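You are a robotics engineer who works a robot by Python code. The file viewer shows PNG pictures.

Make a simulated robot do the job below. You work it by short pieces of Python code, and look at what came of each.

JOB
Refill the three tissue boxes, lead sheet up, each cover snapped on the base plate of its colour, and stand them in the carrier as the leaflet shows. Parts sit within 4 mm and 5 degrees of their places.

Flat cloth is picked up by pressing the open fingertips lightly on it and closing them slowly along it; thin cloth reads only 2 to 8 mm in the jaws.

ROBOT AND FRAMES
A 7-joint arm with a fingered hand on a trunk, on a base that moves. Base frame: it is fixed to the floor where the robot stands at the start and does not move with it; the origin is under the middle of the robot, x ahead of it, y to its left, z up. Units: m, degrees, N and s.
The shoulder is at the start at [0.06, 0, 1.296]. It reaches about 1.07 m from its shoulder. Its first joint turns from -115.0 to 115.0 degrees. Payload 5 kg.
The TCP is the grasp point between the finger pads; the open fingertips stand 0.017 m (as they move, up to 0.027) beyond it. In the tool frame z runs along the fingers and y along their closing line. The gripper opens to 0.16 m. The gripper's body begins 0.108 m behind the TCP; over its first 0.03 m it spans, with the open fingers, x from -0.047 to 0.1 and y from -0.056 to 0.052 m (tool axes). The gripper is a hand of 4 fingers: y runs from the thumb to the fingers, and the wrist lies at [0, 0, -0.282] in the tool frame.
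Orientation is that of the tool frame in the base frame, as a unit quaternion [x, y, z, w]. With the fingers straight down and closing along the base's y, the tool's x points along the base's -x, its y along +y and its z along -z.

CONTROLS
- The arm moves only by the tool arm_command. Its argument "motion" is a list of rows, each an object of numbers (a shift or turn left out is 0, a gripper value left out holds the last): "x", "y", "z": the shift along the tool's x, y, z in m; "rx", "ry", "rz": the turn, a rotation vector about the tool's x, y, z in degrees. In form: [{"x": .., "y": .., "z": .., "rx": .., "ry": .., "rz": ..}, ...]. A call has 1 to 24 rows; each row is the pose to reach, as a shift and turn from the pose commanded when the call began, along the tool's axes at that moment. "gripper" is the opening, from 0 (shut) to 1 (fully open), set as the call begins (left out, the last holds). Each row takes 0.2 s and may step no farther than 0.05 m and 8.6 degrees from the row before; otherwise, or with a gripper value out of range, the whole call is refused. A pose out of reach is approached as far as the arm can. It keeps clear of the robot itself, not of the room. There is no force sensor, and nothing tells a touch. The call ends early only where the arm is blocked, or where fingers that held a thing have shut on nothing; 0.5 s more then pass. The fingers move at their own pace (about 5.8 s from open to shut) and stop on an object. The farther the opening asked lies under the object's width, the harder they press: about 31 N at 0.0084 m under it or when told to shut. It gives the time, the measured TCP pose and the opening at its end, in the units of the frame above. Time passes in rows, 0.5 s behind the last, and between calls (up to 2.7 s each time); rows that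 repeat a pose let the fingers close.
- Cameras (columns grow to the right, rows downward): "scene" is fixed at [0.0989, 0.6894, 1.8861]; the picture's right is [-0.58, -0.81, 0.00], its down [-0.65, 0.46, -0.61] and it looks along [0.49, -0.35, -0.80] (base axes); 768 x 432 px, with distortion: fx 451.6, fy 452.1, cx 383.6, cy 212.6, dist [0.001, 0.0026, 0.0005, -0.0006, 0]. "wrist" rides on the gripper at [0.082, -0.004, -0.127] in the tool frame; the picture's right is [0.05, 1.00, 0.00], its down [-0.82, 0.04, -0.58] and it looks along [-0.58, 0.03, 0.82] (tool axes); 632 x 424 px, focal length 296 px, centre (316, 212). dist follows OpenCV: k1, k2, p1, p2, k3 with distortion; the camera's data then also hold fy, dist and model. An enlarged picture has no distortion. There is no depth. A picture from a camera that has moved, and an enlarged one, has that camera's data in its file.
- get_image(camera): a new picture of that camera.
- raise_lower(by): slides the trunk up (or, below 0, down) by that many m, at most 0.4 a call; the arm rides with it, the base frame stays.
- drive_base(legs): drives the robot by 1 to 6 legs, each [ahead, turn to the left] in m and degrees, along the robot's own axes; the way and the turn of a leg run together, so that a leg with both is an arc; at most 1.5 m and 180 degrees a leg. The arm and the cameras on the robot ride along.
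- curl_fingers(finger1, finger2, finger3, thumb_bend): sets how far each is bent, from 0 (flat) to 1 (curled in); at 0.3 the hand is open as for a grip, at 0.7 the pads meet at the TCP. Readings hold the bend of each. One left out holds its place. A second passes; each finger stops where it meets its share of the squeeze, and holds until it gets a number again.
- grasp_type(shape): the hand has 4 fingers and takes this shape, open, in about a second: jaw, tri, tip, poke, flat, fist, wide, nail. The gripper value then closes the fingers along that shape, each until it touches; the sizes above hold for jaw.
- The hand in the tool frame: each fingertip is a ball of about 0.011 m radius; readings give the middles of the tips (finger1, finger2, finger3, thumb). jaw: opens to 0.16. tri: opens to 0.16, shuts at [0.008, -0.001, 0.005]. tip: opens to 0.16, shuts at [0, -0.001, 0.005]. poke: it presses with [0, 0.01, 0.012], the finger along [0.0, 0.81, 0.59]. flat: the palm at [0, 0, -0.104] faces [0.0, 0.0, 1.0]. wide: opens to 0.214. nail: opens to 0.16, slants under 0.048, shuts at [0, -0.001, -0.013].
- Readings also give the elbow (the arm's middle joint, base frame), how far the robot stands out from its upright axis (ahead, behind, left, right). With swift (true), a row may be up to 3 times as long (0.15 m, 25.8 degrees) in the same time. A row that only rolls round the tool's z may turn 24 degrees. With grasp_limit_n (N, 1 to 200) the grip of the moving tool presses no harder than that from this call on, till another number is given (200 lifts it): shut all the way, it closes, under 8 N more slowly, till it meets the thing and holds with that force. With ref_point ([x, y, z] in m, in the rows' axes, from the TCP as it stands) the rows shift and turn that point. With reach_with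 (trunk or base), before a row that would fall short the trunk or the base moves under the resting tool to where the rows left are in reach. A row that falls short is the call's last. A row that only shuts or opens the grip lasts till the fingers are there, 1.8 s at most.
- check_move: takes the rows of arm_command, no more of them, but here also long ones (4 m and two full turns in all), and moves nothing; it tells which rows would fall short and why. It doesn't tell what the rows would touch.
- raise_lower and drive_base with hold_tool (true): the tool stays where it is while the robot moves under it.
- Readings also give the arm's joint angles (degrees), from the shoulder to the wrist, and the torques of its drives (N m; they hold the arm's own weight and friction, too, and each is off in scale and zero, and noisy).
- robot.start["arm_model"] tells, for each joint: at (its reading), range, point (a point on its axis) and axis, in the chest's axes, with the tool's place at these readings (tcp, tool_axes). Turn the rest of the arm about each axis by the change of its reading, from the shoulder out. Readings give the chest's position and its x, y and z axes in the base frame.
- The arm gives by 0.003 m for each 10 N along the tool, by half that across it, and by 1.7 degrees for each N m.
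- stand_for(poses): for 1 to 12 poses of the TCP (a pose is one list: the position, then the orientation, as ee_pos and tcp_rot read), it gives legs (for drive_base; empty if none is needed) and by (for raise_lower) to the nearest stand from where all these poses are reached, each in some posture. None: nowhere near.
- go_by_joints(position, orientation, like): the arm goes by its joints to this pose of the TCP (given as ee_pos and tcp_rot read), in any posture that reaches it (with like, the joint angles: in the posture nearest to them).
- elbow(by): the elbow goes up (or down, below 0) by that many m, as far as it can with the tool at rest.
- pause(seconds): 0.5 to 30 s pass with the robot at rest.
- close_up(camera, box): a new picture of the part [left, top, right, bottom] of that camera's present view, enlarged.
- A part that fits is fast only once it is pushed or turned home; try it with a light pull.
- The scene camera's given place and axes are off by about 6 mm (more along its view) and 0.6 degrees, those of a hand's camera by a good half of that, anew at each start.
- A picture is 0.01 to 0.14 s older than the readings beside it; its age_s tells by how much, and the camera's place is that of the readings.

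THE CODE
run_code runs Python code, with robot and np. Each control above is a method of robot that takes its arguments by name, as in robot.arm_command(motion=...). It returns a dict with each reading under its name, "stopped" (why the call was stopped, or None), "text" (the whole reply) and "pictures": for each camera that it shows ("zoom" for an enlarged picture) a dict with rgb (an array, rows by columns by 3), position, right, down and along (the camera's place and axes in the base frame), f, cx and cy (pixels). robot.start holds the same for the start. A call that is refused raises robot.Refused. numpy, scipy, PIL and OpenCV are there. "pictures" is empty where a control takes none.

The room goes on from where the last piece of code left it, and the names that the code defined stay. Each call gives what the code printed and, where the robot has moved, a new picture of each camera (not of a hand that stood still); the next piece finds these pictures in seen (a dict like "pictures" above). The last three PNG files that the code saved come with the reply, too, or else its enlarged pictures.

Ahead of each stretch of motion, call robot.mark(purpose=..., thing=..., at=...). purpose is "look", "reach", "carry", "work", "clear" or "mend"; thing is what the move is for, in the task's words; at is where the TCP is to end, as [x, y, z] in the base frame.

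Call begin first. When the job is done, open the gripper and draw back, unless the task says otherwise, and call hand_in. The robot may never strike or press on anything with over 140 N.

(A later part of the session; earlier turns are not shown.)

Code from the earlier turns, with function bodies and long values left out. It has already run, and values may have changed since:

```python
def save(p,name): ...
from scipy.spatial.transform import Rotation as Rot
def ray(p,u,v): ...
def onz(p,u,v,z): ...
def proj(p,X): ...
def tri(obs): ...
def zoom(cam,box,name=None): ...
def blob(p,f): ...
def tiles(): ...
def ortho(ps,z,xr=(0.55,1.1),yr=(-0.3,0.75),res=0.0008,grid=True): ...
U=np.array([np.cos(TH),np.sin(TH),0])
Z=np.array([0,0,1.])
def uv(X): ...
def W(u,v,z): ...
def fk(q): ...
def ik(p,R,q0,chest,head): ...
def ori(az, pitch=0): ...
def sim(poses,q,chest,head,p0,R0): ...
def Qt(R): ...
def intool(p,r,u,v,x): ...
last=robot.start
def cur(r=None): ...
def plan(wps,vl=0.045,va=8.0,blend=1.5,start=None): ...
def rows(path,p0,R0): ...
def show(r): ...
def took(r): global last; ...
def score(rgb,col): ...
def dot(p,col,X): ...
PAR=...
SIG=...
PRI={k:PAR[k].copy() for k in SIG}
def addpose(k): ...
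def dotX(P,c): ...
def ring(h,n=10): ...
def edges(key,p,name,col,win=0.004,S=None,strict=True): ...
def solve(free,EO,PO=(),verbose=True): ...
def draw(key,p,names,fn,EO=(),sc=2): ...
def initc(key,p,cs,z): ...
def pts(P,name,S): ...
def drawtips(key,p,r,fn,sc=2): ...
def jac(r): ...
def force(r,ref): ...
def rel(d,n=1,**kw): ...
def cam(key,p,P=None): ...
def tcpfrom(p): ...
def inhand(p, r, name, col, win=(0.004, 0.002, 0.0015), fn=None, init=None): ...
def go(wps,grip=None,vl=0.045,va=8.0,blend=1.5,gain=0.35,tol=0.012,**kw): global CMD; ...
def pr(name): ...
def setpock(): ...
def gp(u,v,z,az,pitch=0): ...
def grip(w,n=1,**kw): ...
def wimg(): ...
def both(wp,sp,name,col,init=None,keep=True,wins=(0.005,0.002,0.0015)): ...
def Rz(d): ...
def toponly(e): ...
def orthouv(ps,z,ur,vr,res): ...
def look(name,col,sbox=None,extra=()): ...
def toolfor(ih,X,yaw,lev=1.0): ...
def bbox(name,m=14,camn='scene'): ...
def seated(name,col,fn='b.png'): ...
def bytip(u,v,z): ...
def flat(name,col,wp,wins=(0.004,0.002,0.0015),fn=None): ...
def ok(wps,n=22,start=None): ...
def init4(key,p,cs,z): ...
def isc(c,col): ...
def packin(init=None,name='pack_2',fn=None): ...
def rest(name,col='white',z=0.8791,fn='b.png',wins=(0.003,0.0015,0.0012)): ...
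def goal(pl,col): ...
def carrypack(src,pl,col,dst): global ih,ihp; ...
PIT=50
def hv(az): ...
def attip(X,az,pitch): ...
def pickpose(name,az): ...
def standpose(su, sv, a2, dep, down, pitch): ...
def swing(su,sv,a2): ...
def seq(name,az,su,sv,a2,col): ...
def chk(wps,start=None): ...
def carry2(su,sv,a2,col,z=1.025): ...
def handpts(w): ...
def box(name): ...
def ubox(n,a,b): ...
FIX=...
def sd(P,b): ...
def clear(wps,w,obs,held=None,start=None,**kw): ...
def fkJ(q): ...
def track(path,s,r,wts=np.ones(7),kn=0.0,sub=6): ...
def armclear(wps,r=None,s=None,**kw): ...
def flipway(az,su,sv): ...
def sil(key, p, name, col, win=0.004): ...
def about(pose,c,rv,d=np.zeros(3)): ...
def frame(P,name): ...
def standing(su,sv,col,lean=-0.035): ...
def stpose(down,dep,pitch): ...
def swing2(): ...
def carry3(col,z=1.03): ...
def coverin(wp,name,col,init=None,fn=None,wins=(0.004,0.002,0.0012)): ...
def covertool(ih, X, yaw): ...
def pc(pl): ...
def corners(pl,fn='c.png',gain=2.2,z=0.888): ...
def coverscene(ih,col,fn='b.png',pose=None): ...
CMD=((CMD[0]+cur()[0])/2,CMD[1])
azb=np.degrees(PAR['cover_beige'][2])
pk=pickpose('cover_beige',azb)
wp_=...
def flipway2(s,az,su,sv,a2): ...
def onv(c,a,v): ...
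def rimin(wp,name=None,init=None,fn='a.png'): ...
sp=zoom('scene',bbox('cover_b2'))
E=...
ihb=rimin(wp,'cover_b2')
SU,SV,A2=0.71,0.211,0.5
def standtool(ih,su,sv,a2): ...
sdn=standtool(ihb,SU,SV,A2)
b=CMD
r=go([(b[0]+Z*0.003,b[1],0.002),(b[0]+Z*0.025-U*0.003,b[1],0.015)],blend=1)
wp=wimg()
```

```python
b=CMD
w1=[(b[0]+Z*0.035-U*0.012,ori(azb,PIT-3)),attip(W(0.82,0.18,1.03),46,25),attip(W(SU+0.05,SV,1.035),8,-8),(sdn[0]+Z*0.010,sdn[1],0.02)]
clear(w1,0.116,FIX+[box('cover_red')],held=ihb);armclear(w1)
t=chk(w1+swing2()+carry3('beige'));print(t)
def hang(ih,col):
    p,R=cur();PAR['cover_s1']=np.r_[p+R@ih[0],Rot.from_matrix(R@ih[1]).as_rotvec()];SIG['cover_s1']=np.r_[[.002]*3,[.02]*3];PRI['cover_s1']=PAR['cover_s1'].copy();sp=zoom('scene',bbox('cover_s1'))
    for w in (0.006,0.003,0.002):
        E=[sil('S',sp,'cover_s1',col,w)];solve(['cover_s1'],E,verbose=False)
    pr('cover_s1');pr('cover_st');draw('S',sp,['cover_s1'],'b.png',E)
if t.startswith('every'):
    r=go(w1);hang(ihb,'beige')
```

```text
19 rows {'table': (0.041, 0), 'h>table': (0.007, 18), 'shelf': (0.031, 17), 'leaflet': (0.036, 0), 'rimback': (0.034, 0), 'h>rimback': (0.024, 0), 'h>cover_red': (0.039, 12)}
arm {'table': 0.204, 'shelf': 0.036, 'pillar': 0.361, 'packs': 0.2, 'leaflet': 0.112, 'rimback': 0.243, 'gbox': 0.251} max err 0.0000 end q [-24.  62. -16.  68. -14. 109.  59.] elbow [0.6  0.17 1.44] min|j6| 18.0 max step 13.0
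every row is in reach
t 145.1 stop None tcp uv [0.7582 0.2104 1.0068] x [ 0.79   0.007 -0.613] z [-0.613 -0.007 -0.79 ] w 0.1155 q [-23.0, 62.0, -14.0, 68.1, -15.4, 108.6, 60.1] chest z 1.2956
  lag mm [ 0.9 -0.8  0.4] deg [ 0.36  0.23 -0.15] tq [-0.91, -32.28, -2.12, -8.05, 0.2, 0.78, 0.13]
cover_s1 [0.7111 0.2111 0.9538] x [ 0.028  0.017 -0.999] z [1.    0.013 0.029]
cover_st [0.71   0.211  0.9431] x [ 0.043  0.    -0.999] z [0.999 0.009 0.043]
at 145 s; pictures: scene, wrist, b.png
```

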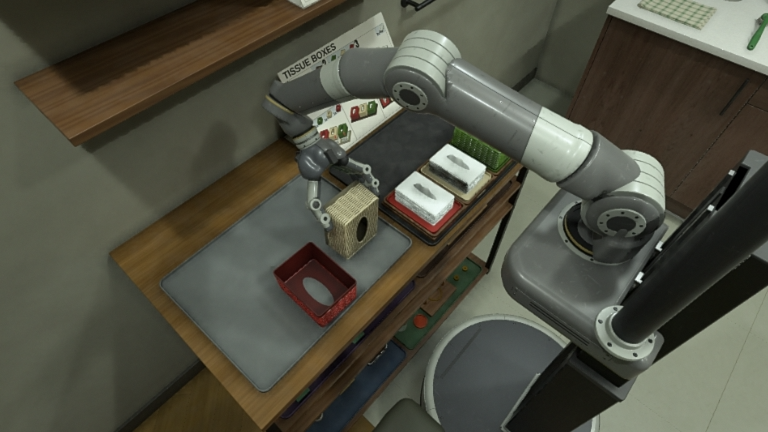

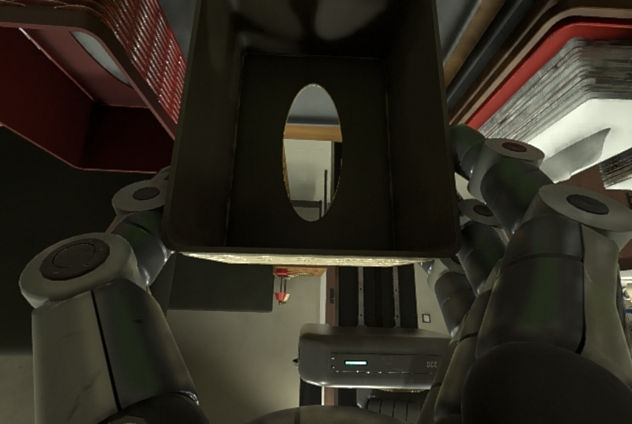

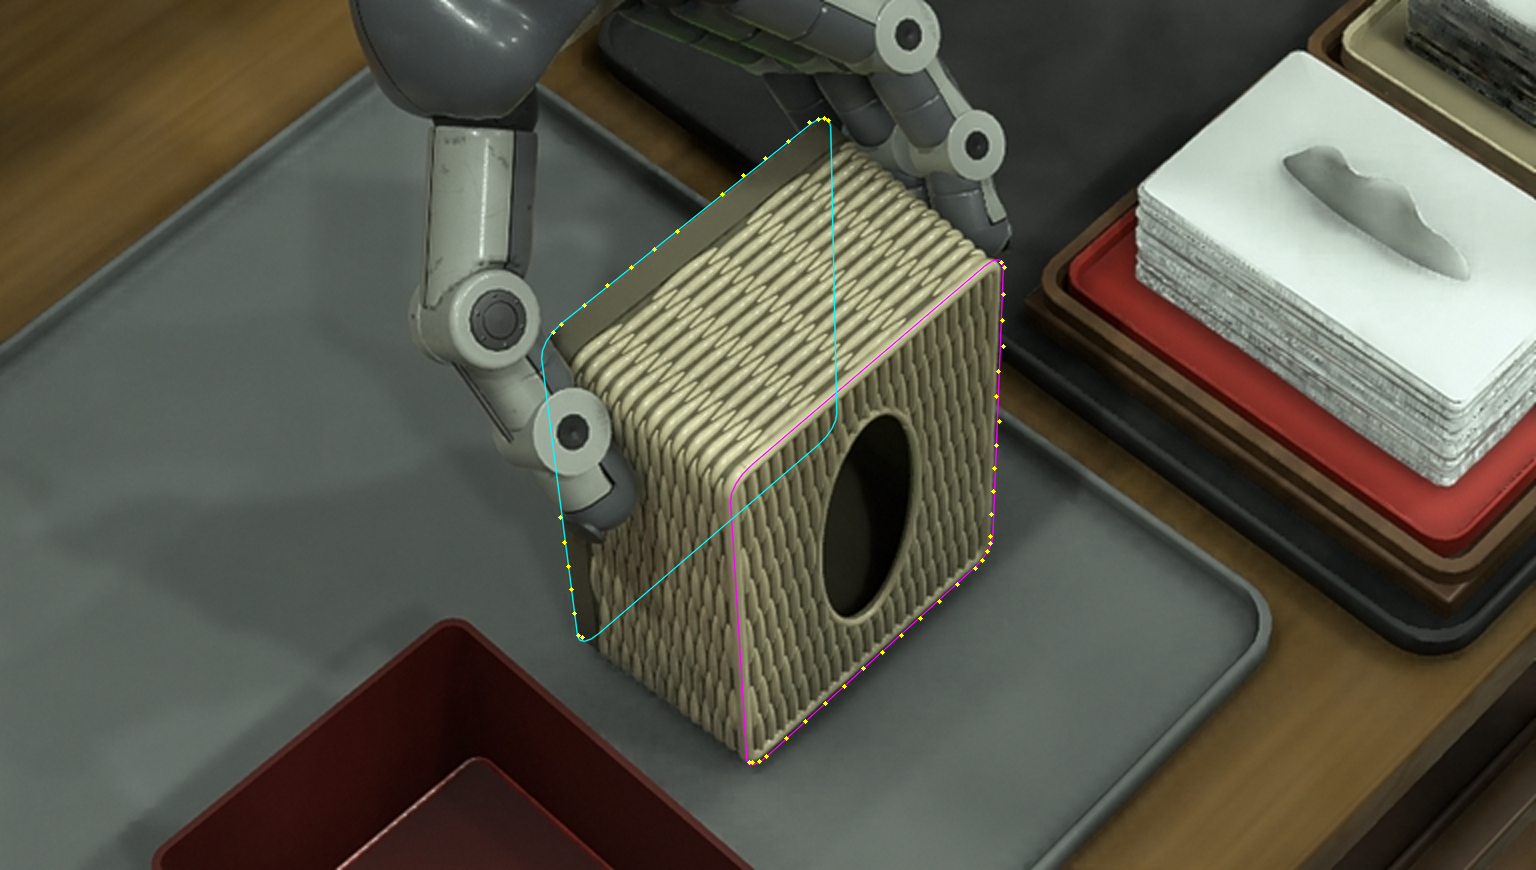

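```python
def standdown(col):
    o,R=frame(PAR,'cover_s1');o2,R2=frame(PAR,'cover_st');rv=Rot.from_matrix(R2@R.T).as_rotvec();rv[2]=0;ref=last
    dz=o2[2]-o[2]-0.0008
    r=go([about(CMD,o,rv*0.8,Z*dz*0.4)+(0.005,),about(CMD,o,rv*0.8,Z*dz)+(0.004,)],blend=0.8,gain=0);print(force(r,ref))
    robot.mark(purpose='clear',thing=col+' cover',at=list(CMD[0]))
    grip(0.146);a=uv(o);standing(a[0],a[1],col)
    w2=swing2();clear(w2,0.146,FIX+[box('cover_st')]+([box('cover_red')] if col!='red' else []));armclear(w2);print(chk(w2+carry3(col)))
standdown('beige')
```

```text
t 146.0 stop None tcp uv [0.7567 0.212  0.9978] x [ 0.799 -0.004 -0.601] z [-0.601 -0.02  -0.799] w 0.1156 q [-23.8, 62.3, -14.4, 68.6, -14.4, 106.6, 61.6] chest z 1.2957
  lag mm [-0.3  0.4  2.2] deg [ 0.02 -0.09 -0.16] tq [-0.13, -27.31, -2.05, -6.5, -0.15, -0.08, 0.04]
[0.4 1.  8.9]
t 147.5 stop None tcp uv [0.7561 0.2115 0.9956] x [ 0.799 -0.003 -0.601] z [-0.601 -0.023 -0.799] w 0.1454 q [-23.8, 62.5, -14.4, 68.7, -14.3, 106.2, 61.7] chest z 1.2955
  tips [[0.03, 0.0841, 0.0067], [0.0003, 0.0822, 0.0074], [-0.0306, 0.083, 0.006], [0.0006, -0.0863, 0.0036]]
[ 0.7122  0.2113  0.0101 -0.0375] 47
[ 0.7122  0.2113  0.01   -0.0375] 46
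[ 0.7122  0.2113  0.0101 -0.0375] 47
[ 0.7122  0.2113  0.0101 -0.0375] 47
18 rows {'table': (0.027, 17), 'shelf': (0.042, 0), 'cover_st': (0.002, 0), 'cover_red': (0.016, 17)}
arm {'table': 0.071, 'shelf': 0.047, 'pillar': 0.044, 'packs': 0.163, 'leaflet': 0.226, 'rimback': 0.305, 'gbox': 0.398} max err 0.0000 end q [ -74.   86.  -19.  125.   99. -103.  157.] elbow [0.39 0.4  1.28] min|j6| 6.0 max step 17.0
every row is in reach
at 147 s; pictures: scene, wrist, b.png
```

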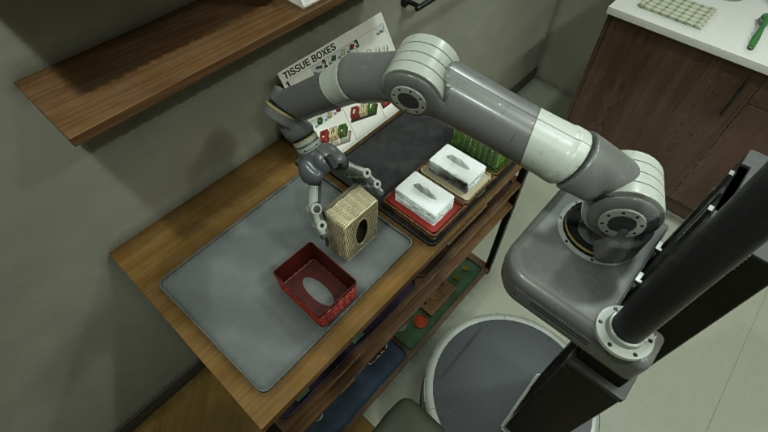

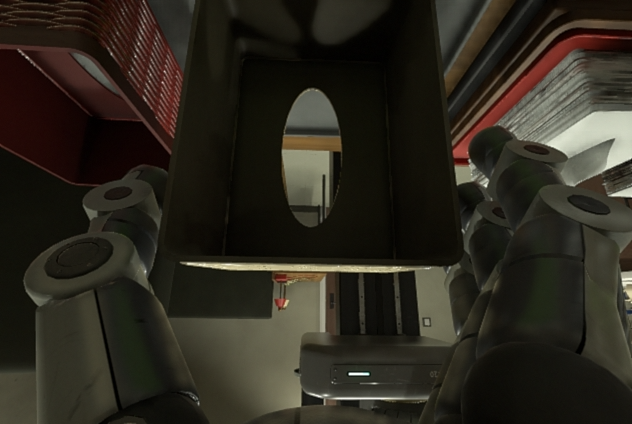

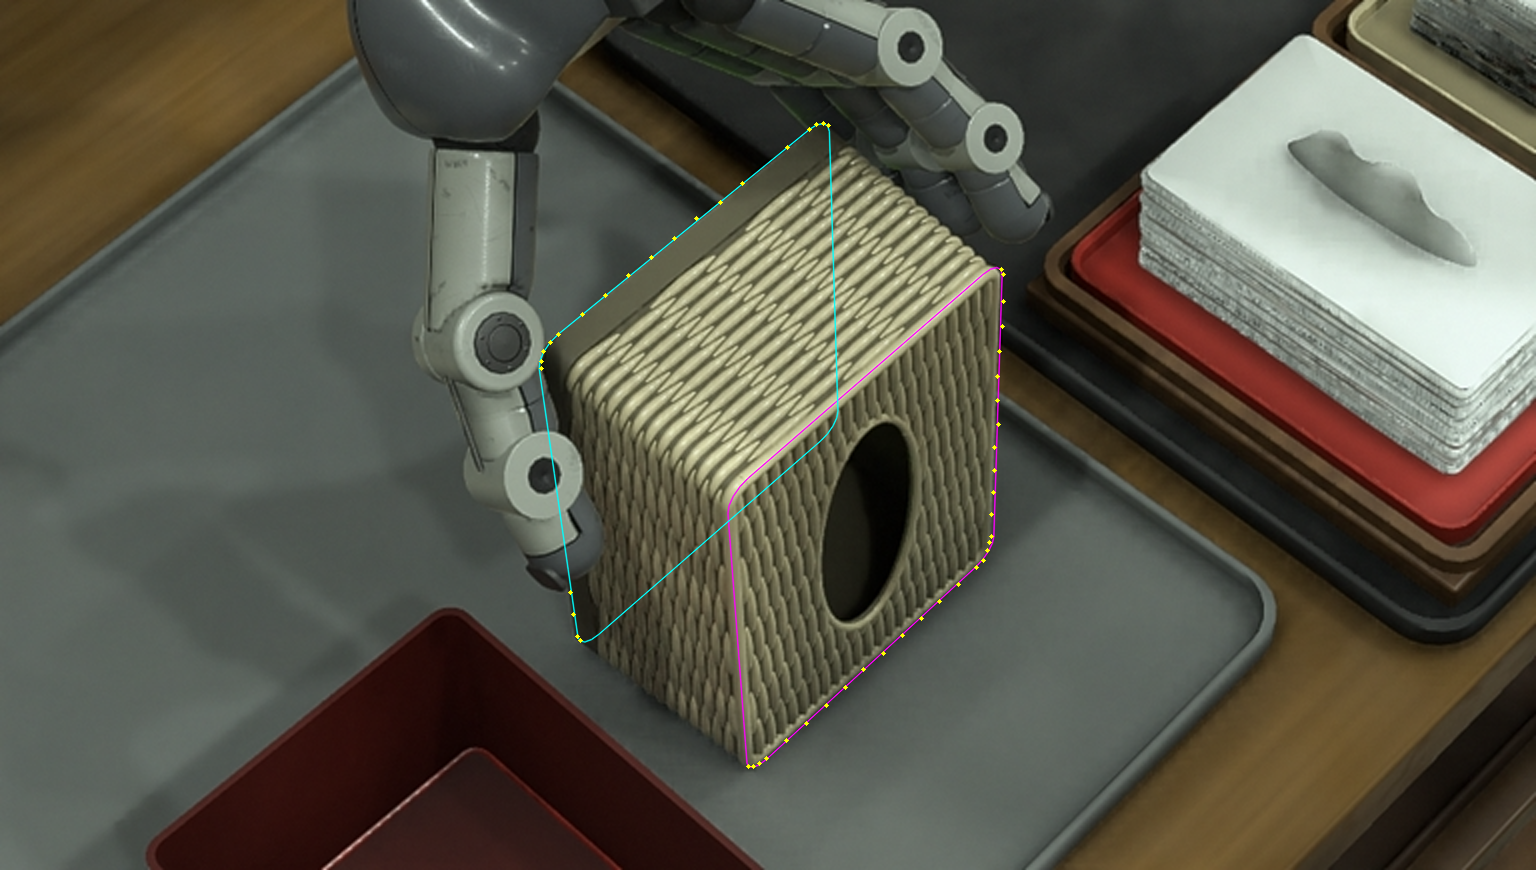

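```python
DEP=0.020
w2=swing2()
robot.mark(purpose='reach',thing='beige cover',at=list(w2[-1][0]))
r=go(w2);print(uv(r['elbow']))
i0=coverin(wimg(),'cover_st','beige')
if abs(i0[0][1]+0.002)<0.004 and abs(i0[0][2]+0.013)<0.004:
    r=grip(0.10,grasp_limit_n=16)
    wp=wimg();ihc=coverin(wp,'cover_st','beige',fn='a.png')
```

```text
t 151.5 stop None tcp uv [0.7254 0.2114 0.9563] x [-0.038  0.001  0.999] z [0.999 0.009 0.038] w 0.146 q [-80.4, 88.6, -22.2, 124.9, 98.8, -95.5, 156.3] chest z 1.2959
  lag mm [-0.4  1.5  0.3] deg [-0.08 -0.05 -0.05] tq [-0.73, -20.08, -6.21, 4.0, 1.54, -0.89, -0.06]
[0.3448 0.411  1.2689]
cover_tmp [0.7144 0.2125 0.9428] x [ 0.046  0.001 -0.999] z [0.999 0.009 0.046]
  in tool [-0.0135 -0.003  -0.0126] [-1.     -0.0016  0.0064] [0.0064 0.0044 1.    ]
t 153.0 stop None tcp uv [0.7255 0.2111 0.9563] x [-0.038  0.001  0.999] z [0.999 0.012 0.038] w 0.1081 q [-80.4, 88.6, -22.2, 125.0, 98.7, -95.4, 156.3] chest z 1.2959
  tips [[0.0301, 0.063, 0.0061], [-0.0002, 0.0635, 0.0058], [-0.0303, 0.063, 0.0062], [0.0003, -0.072, 0.0049]]
cover_tmp [0.7147 0.213  0.9425] x [ 0.05   0.004 -0.999] z [0.999 0.001 0.05 ]
  in tool [-0.0138 -0.0037 -0.0124] [-0.9999 -0.0048  0.0119] [0.0119 0.0126 0.9999]
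at 153 s; pictures: scene, wrist, a.png
```

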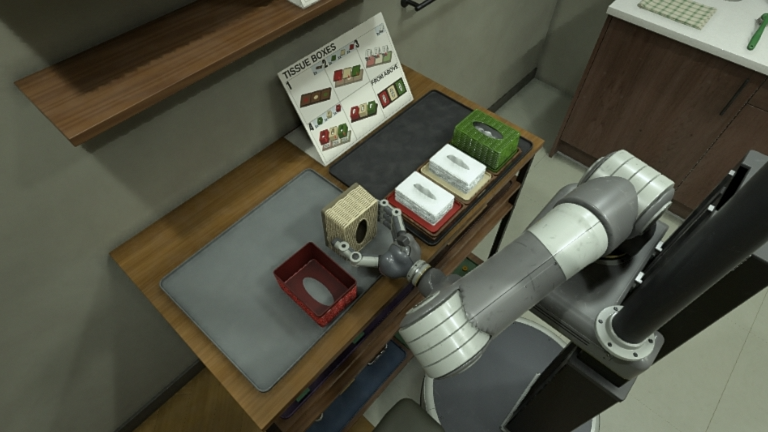

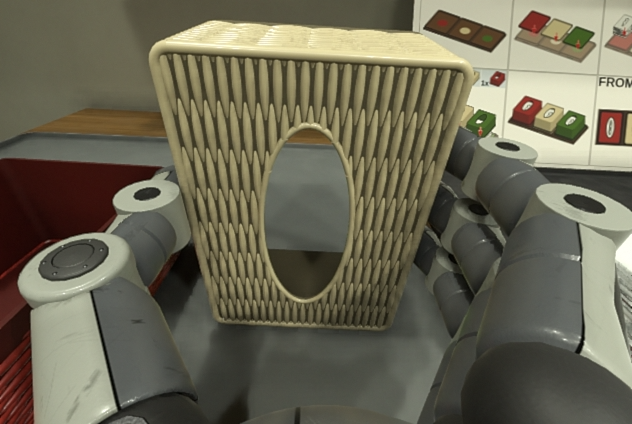

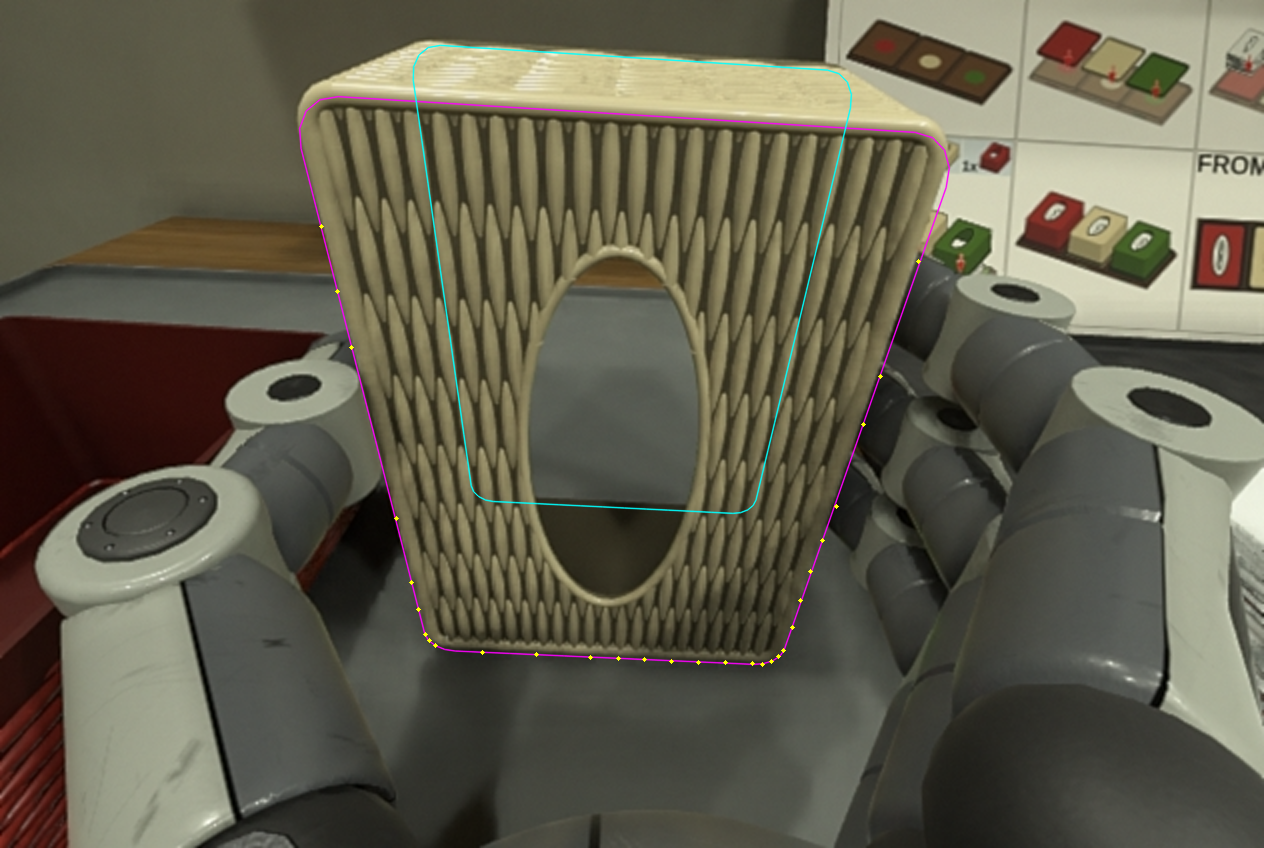

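```python
def coverin2(wp,init,fn=None,wins=(0.002,0.001,0.0008),ringonly=None):
    P_,R_=tcpfrom(wp);o,R=P_+R_@init[0],R_@init[1]
    PAR['cover_tmp']=np.r_[o,Rot.from_matrix(R).as_rotvec()];SIG['cover_tmp']=np.r_[[.004]*3,[.05]*3];PRI['cover_tmp']=PAR['cover_tmp'].copy()
    for w in wins:
        e=edges('Wx',wp,'cover_tmp',None,w,strict=False)
        if ringonly is not None: e=e[:3]+(e[3][e[3][:,4]==ringonly],)
        solve(['cover_tmp'],[e],verbose=False)
    if fn: draw('Wx',wp,['cover_tmp'],fn,[e])
    o,R=frame(PAR,'cover_tmp');a,b=R_.T@(o-P_),R_.T@R;pr('cover_tmp');print('  in tool',a,b[:,0],b[:,2]);return a,b
I0=(np.array([-0.0108,-0.0035,-0.0125]),Rot.from_rotvec([-0.007,-0.011,0]).as_matrix()@np.diag([-1.,-1,1]))
ihc=coverin2(wp,I0,'a.png')
PAR['plate_B'][:2]=[0.6832,-0.1503]
pA=covertool(ihc,pc('plate_B')+Z*0.94,PAR['plate_B'][2])
w3=carry3('beige',1.045)[:-1]+[(pA[0]+Z*0.04,pA[1]),pA+(0.025,)]
clear(w3,0.108,FIX+[box('cover_red')],held=ihc);armclear(w3);t=chk(w3);print(t)
```

```text
cover_tmp [0.7154 0.2133 0.944 ] x [ 0.043 -0.001 -0.999] z [ 0.999 -0.002  0.043]
  in tool [-0.0123 -0.0039 -0.0115] [-1.     -0.0003  0.0051] [0.0051 0.0151 0.9999]
21 rows {'table': (0.033, 0), 'h>table': (0.001, 0), 'packs': (0.034, 20), 'h>packs': (-0.011, 20), 'gbox': (0.031, 20), 'h>gbox': (0.023, 19), 'cover_red': (0.027, 0), 'h>cover_red': (0.042, 0)}
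arm {'table': 0.086, 'shelf': 0.216, 'pillar': 0.045, 'packs': 0.164, 'leaflet': 0.406, 'rimback': 0.485, 'gbox': 0.266} max err 0.0000 end q [  8.  33. -19. 118.  11.  38.  39.] elbow [ 0.51 -0.01  1.6 ] min|j6| 7.0 max step 15.0
every row is in reach
at 153 s; pictures: scene, wrist, a.png
```

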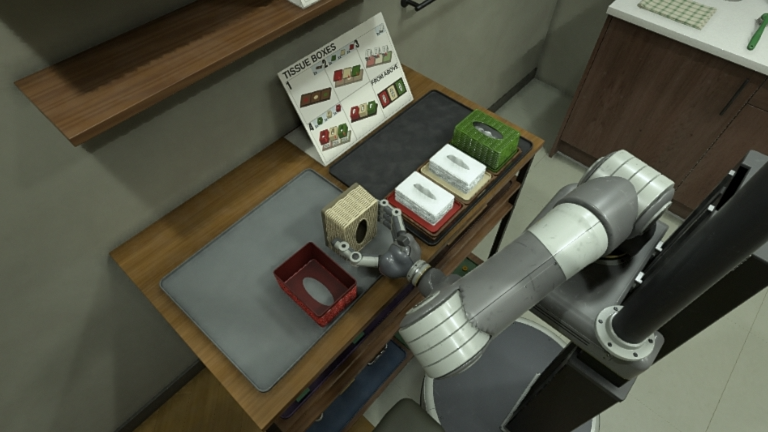

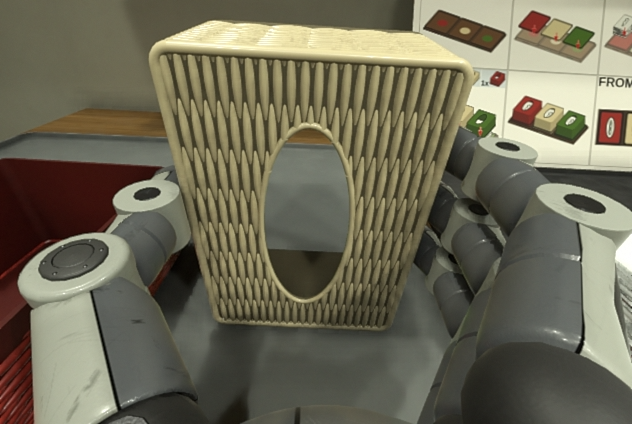

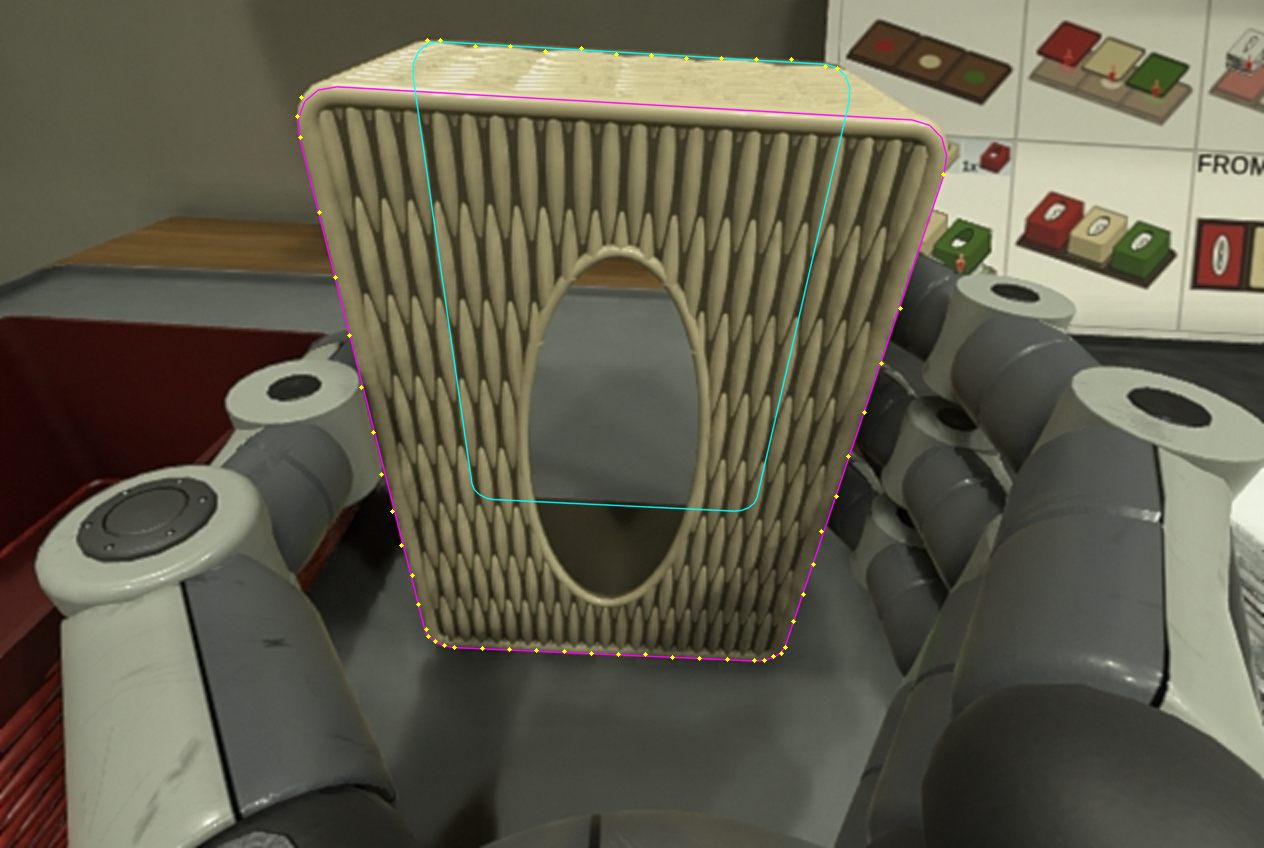

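```python
ihc=(np.array([-0.012,-0.0038,-0.0118]),Rot.from_rotvec([-0.010,0.001,0]).as_matrix()@np.diag([-1.,-1,1]));print(ihc[1][:,2])
pA=covertool(ihc,pc('plate_B')+Z*0.8905,PAR['plate_B'][2])
w3=carry3('beige',1.045)[:-1]+[(pA[0]+Z*0.09,pA[1]),pA+(0.025,)]
clear(w3,0.108,FIX+[box('cover_red')],held=ihc);t=chk(w3);print(t)
if t.startswith('every'):
    robot.mark(purpose='carry',thing='beige cover',at=list(pA[0]-Z*0.011))
    r=go(w3,va=8.4);print(r['fingertips'])
    wp=wimg();i1=coverin2(wp,ihc,'a.png',ringonly=0)
    coverscene(ihc,'beige');print(PAR['plate_B']);corners('plate_B')
```

```text
[0.001  0.01   0.9999]
23 rows {'table': (0.033, 0), 'h>table': (0.001, 0), 'packs': (-0.015, 22), 'h>packs': (-0.045, 21), 'gbox': (0.004, 22), 'h>gbox': (0.023, 19), 'cover_red': (0.027, 0), 'h>cover_red': (0.042, 0)}
every row is in reach
t 157.7 stop None tcp uv [ 0.6967 -0.1553  0.9523] x [ 1.     0.01  -0.001] z [-0.001  0.008 -1.   ] w 0.1065 q [15.6, 38.4, -9.6, 117.6, 7.6, 29.5, 45.5] chest z 1.2953
  lag mm [ 1.5 -1.4 -0.4] deg [-0.1   0.    0.08] tq [0.14, -24.32, -1.15, -5.8, 0.09, -0.18, -0.04]
[[0.0301, 0.063, 0.0061], [-0.0002, 0.0635, 0.0058], [-0.03, 0.0624, 0.0053], [0.0001, -0.0717, 0.0036]]
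cover_tmp [ 0.687  -0.1516  0.9634] x [-1.    -0.002 -0.002] z [ 0.002  0.021 -1.   ]
  in tool [-0.0113 -0.0039 -0.0122] [-1.     -0.0054  0.0041] [ 0.0042 -0.0129  0.9999]
cover_tmp [ 0.6855 -0.1505  0.965 ] x [-1.    -0.008 -0.003] z [ 0.003 -0.007 -1.   ]
  rim middle [ 0.6858 -0.151   0.891 ]
[ 0.6832 -0.1503  0.0083  0.8761]
at 158 s; pictures: scene, wrist, a.png, b.png, c.png
```

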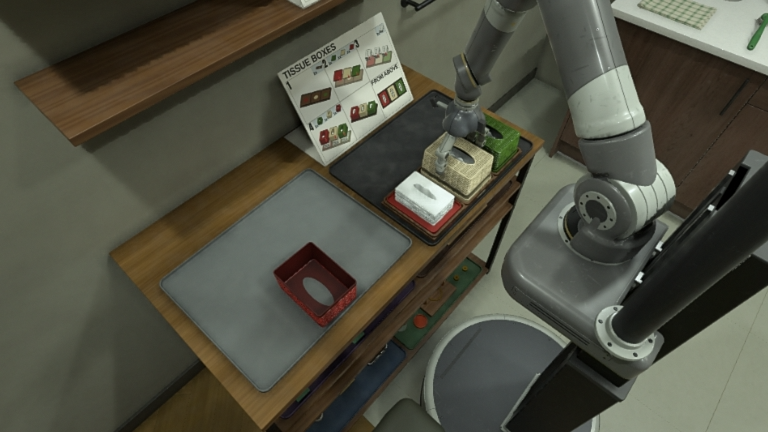

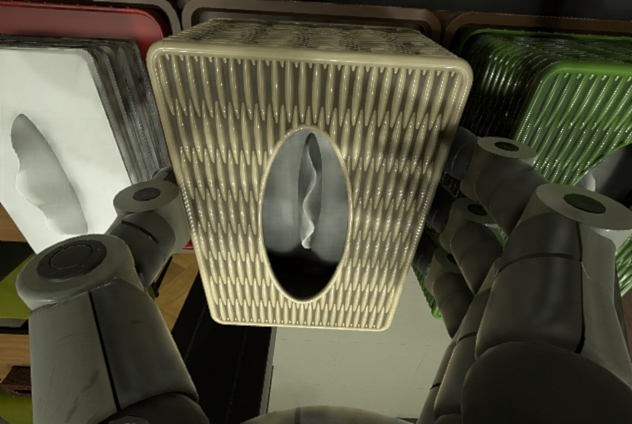

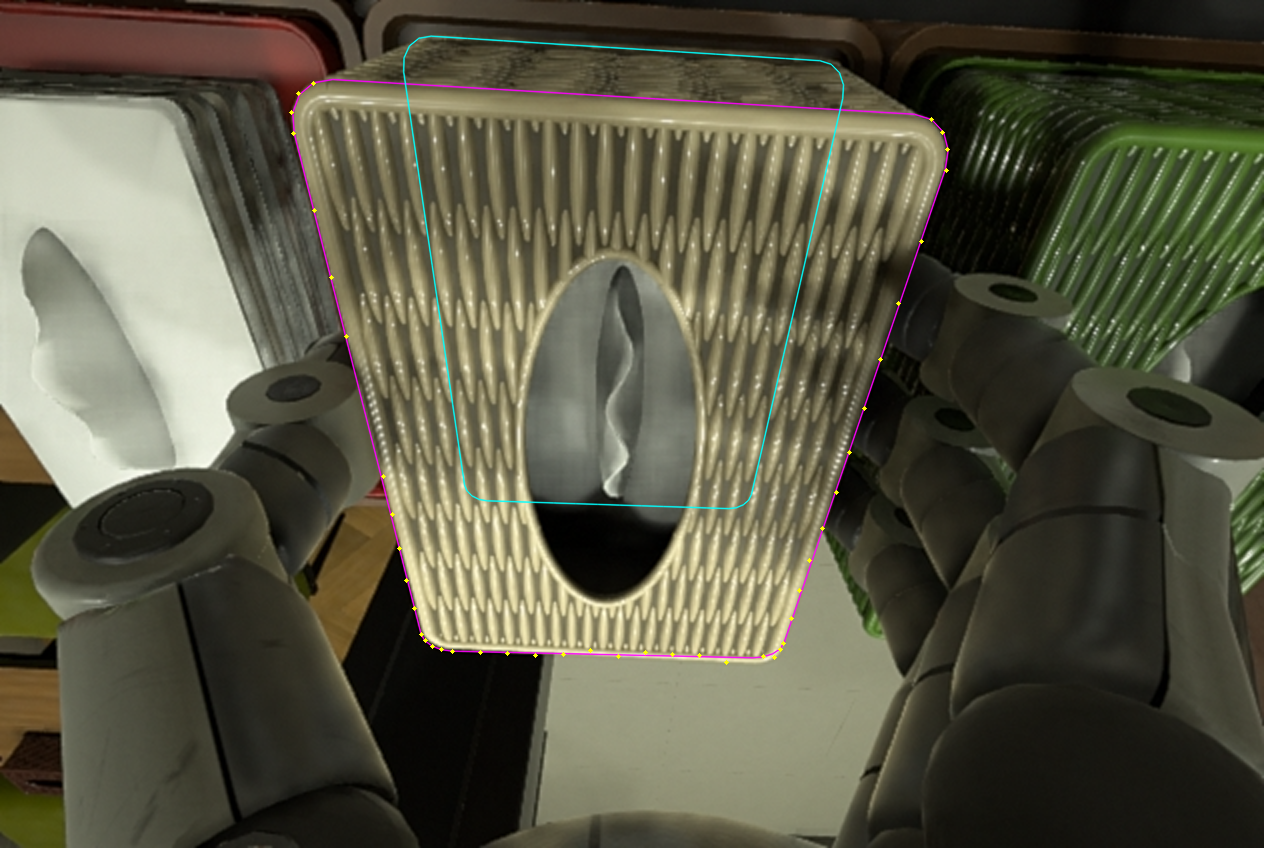

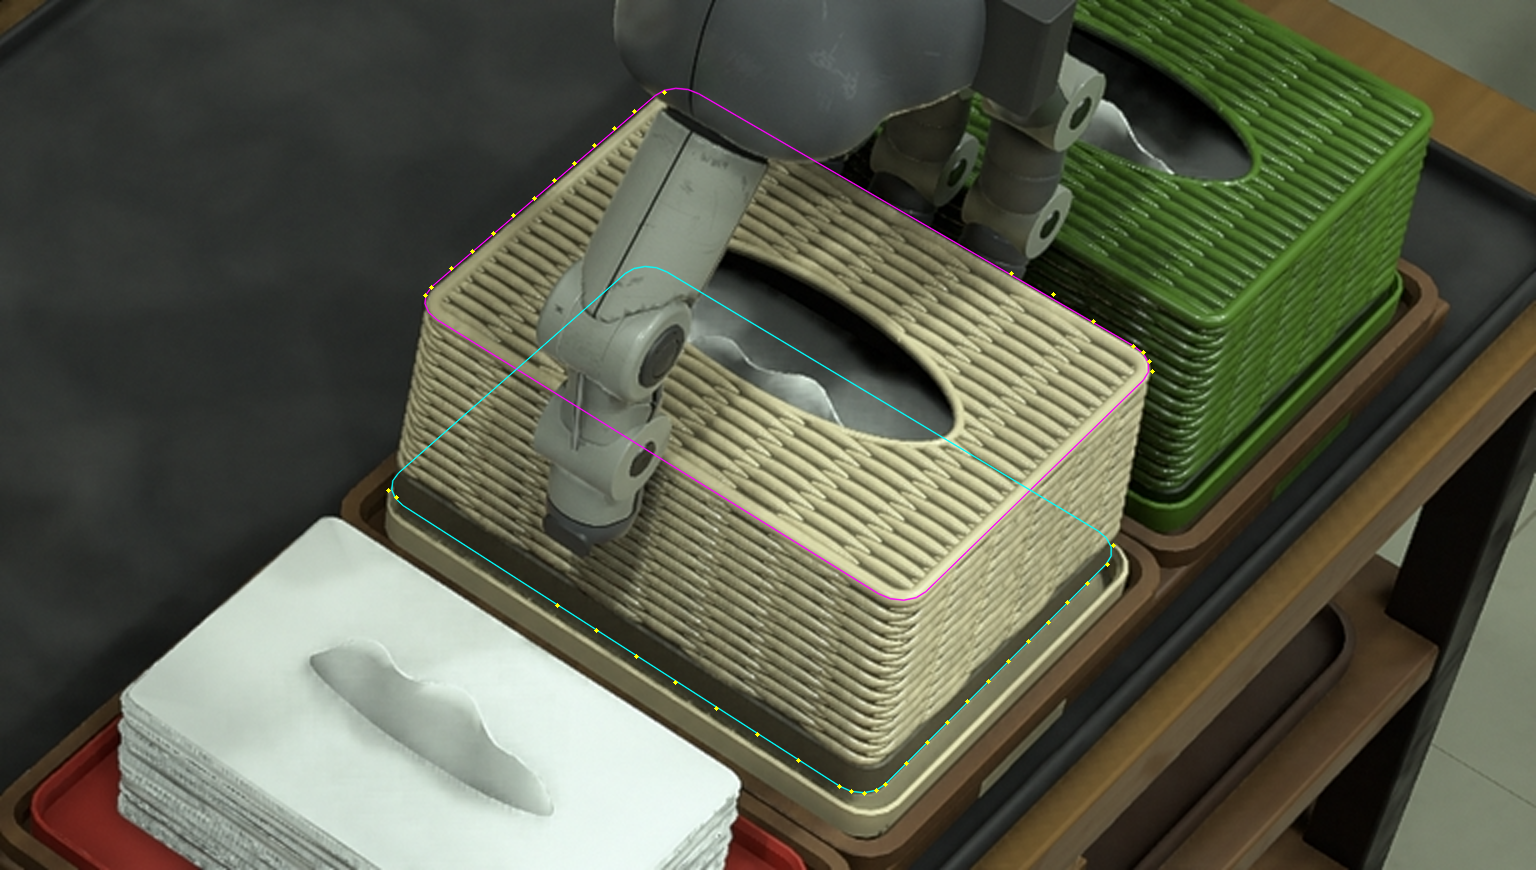

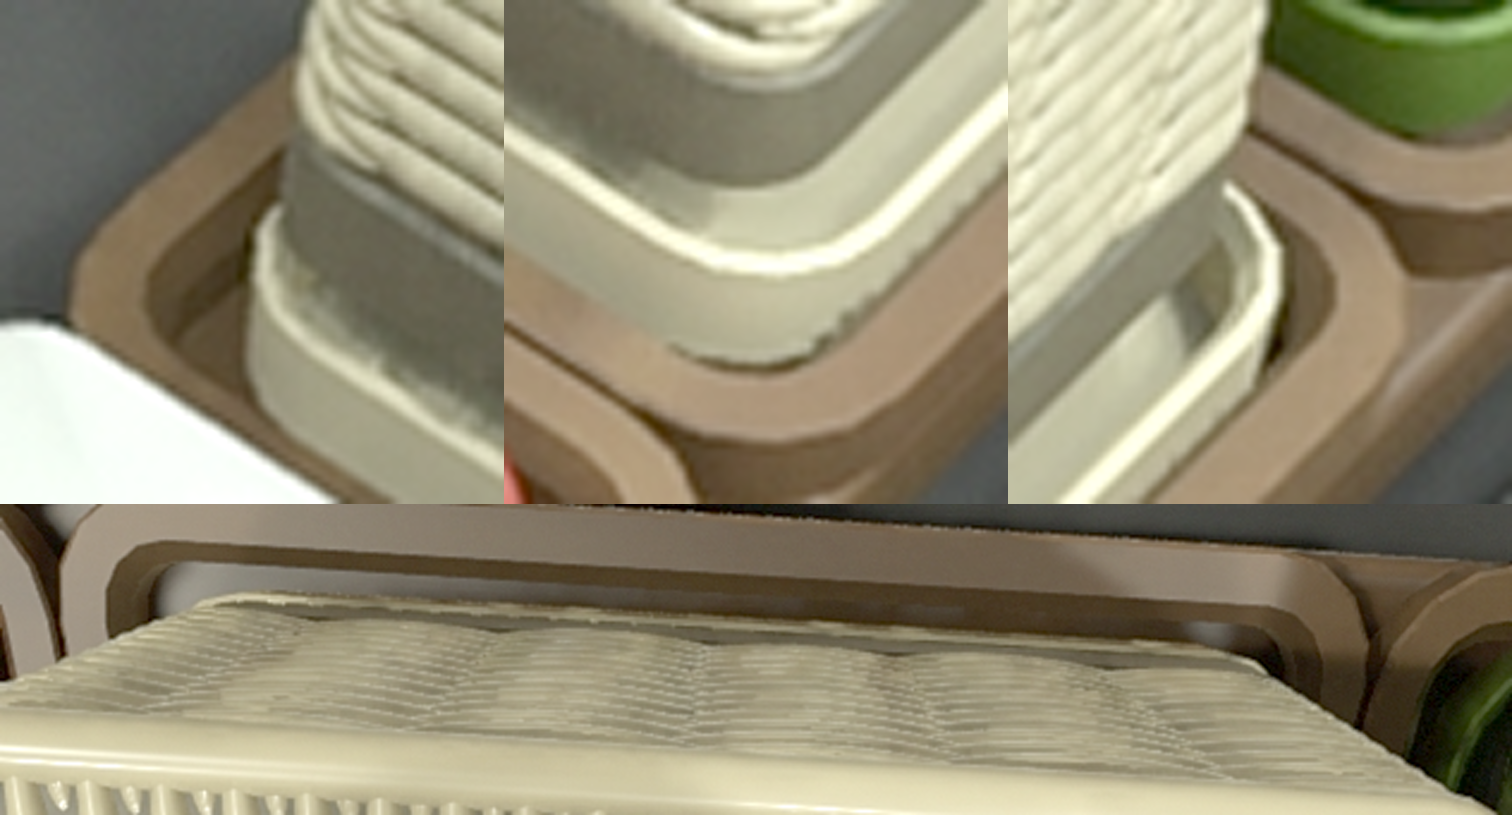

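```python
ref=last;b=CMD
r=go([(b[0]+W(-0.0018,-0.0002,-0.003),b[1],0.003)],blend=0.6,gain=0);print(force(r,ref))
corners('plate_B')
```

```text
t 158.5 stop None tcp uv [ 0.694  -0.1555  0.9499] x [1.    0.01  0.001] z [ 0.001  0.008 -1.   ] w 0.1065 q [15.8, 38.6, -9.4, 118.0, 8.0, 28.7, 45.4] chest z 1.2953
  lag mm [ 0.1 -0.9  0.4] deg [-0.08 -0.11  0.05] tq [-0.31, -23.43, -1.23, -6.02, -0.04, -0.05, 0.08]
[-0.9  0.1  2.4]
at 158 s; pictures: scene, wrist, c.png
```

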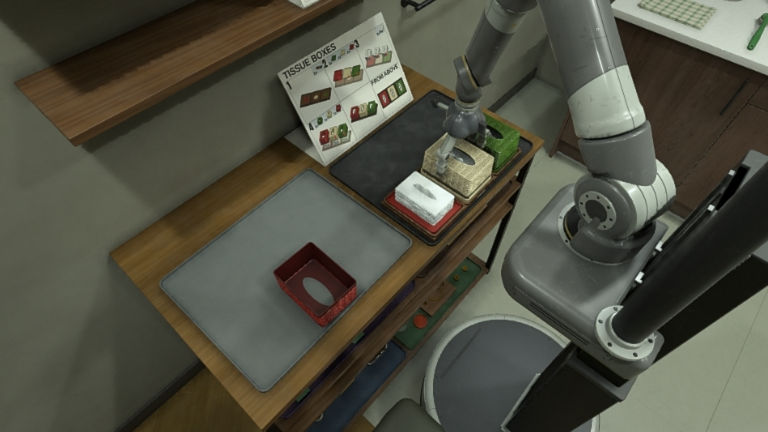

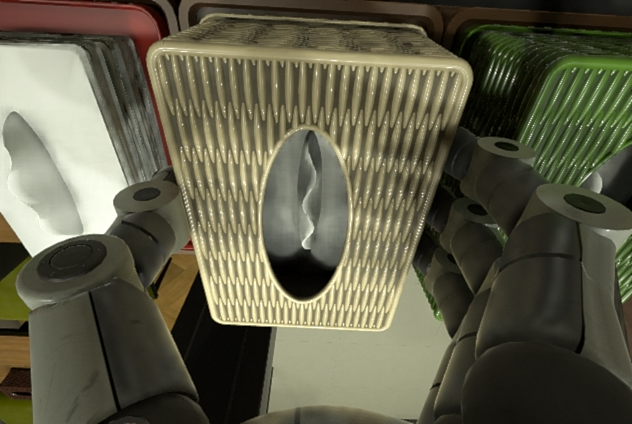

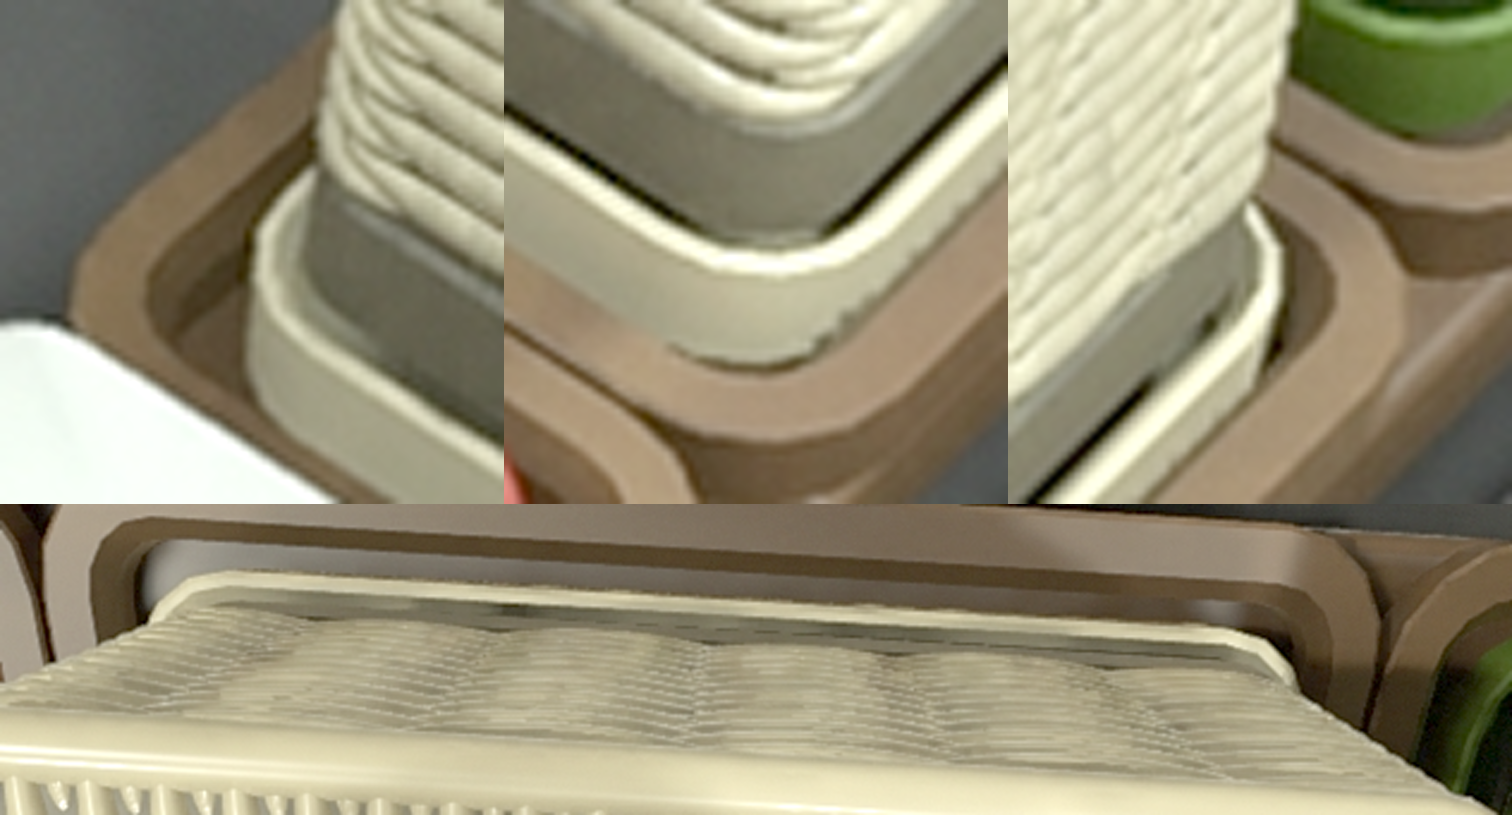

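```python
b=CMD
r=go([(b[0]+W(0.0003,0.0003,-0.0062),b[1],0.003)],blend=0.6,gain=0);f=force(r,ref);print(f)
corners('plate_B','a.png');Bin=CMD
if f[2]<5 and cur()[0][2]-CMD[0][2]<0.002:
    robot.mark(purpose='work',thing='beige cover',at=list(Bin[0]-Z*0.003))
    r=go([(Bin[0]-Z*0.012,Bin[1],0.0035)],blend=0.6,gain=0,grip=0.095,grasp_limit_n=28,tol=0.02);print(force(r,ref),r['fingertips'])
    corners('plate_B','c.png')
```

```text
t 159.4 stop None tcp uv [ 0.6955 -0.1553  0.9435] x [1.    0.01  0.001] z [ 0.001  0.01  -1.   ] w 0.1064 q [16.0, 39.4, -9.1, 117.8, 8.4, 28.0, 45.4] chest z 1.2953
  lag mm [ 1.2 -1.   0.2] deg [ 0.03 -0.12  0.05] tq [-0.44, -24.41, -1.08, -6.0, -0.1, -0.12, 0.07]
[-0.4 -0.4 -0.1]
t 160.6 stop None tcp uv [ 0.6937 -0.1548  0.9404] x [1.    0.008 0.003] z [ 0.003  0.01  -1.   ] w 0.1054 q [16.2, 40.0, -9.0, 117.5, 8.7, 27.7, 45.4] chest z 1.2954
  lag mm [-0.5 -0.6  9.1] deg [ 0.02 -0.24 -0.06] tq [-0.3, -13.86, -0.31, -3.07, 0.1, -0.98, 0.03]
[-3.   1.  25.1] [[0.0291, 0.0617, 0.0067], [-0.0002, 0.0635, 0.0058], [-0.03, 0.0624, 0.0053], [0.0004, -0.0708, 0.0041]]
at 161 s; pictures: scene, wrist, a.png, c.png
```

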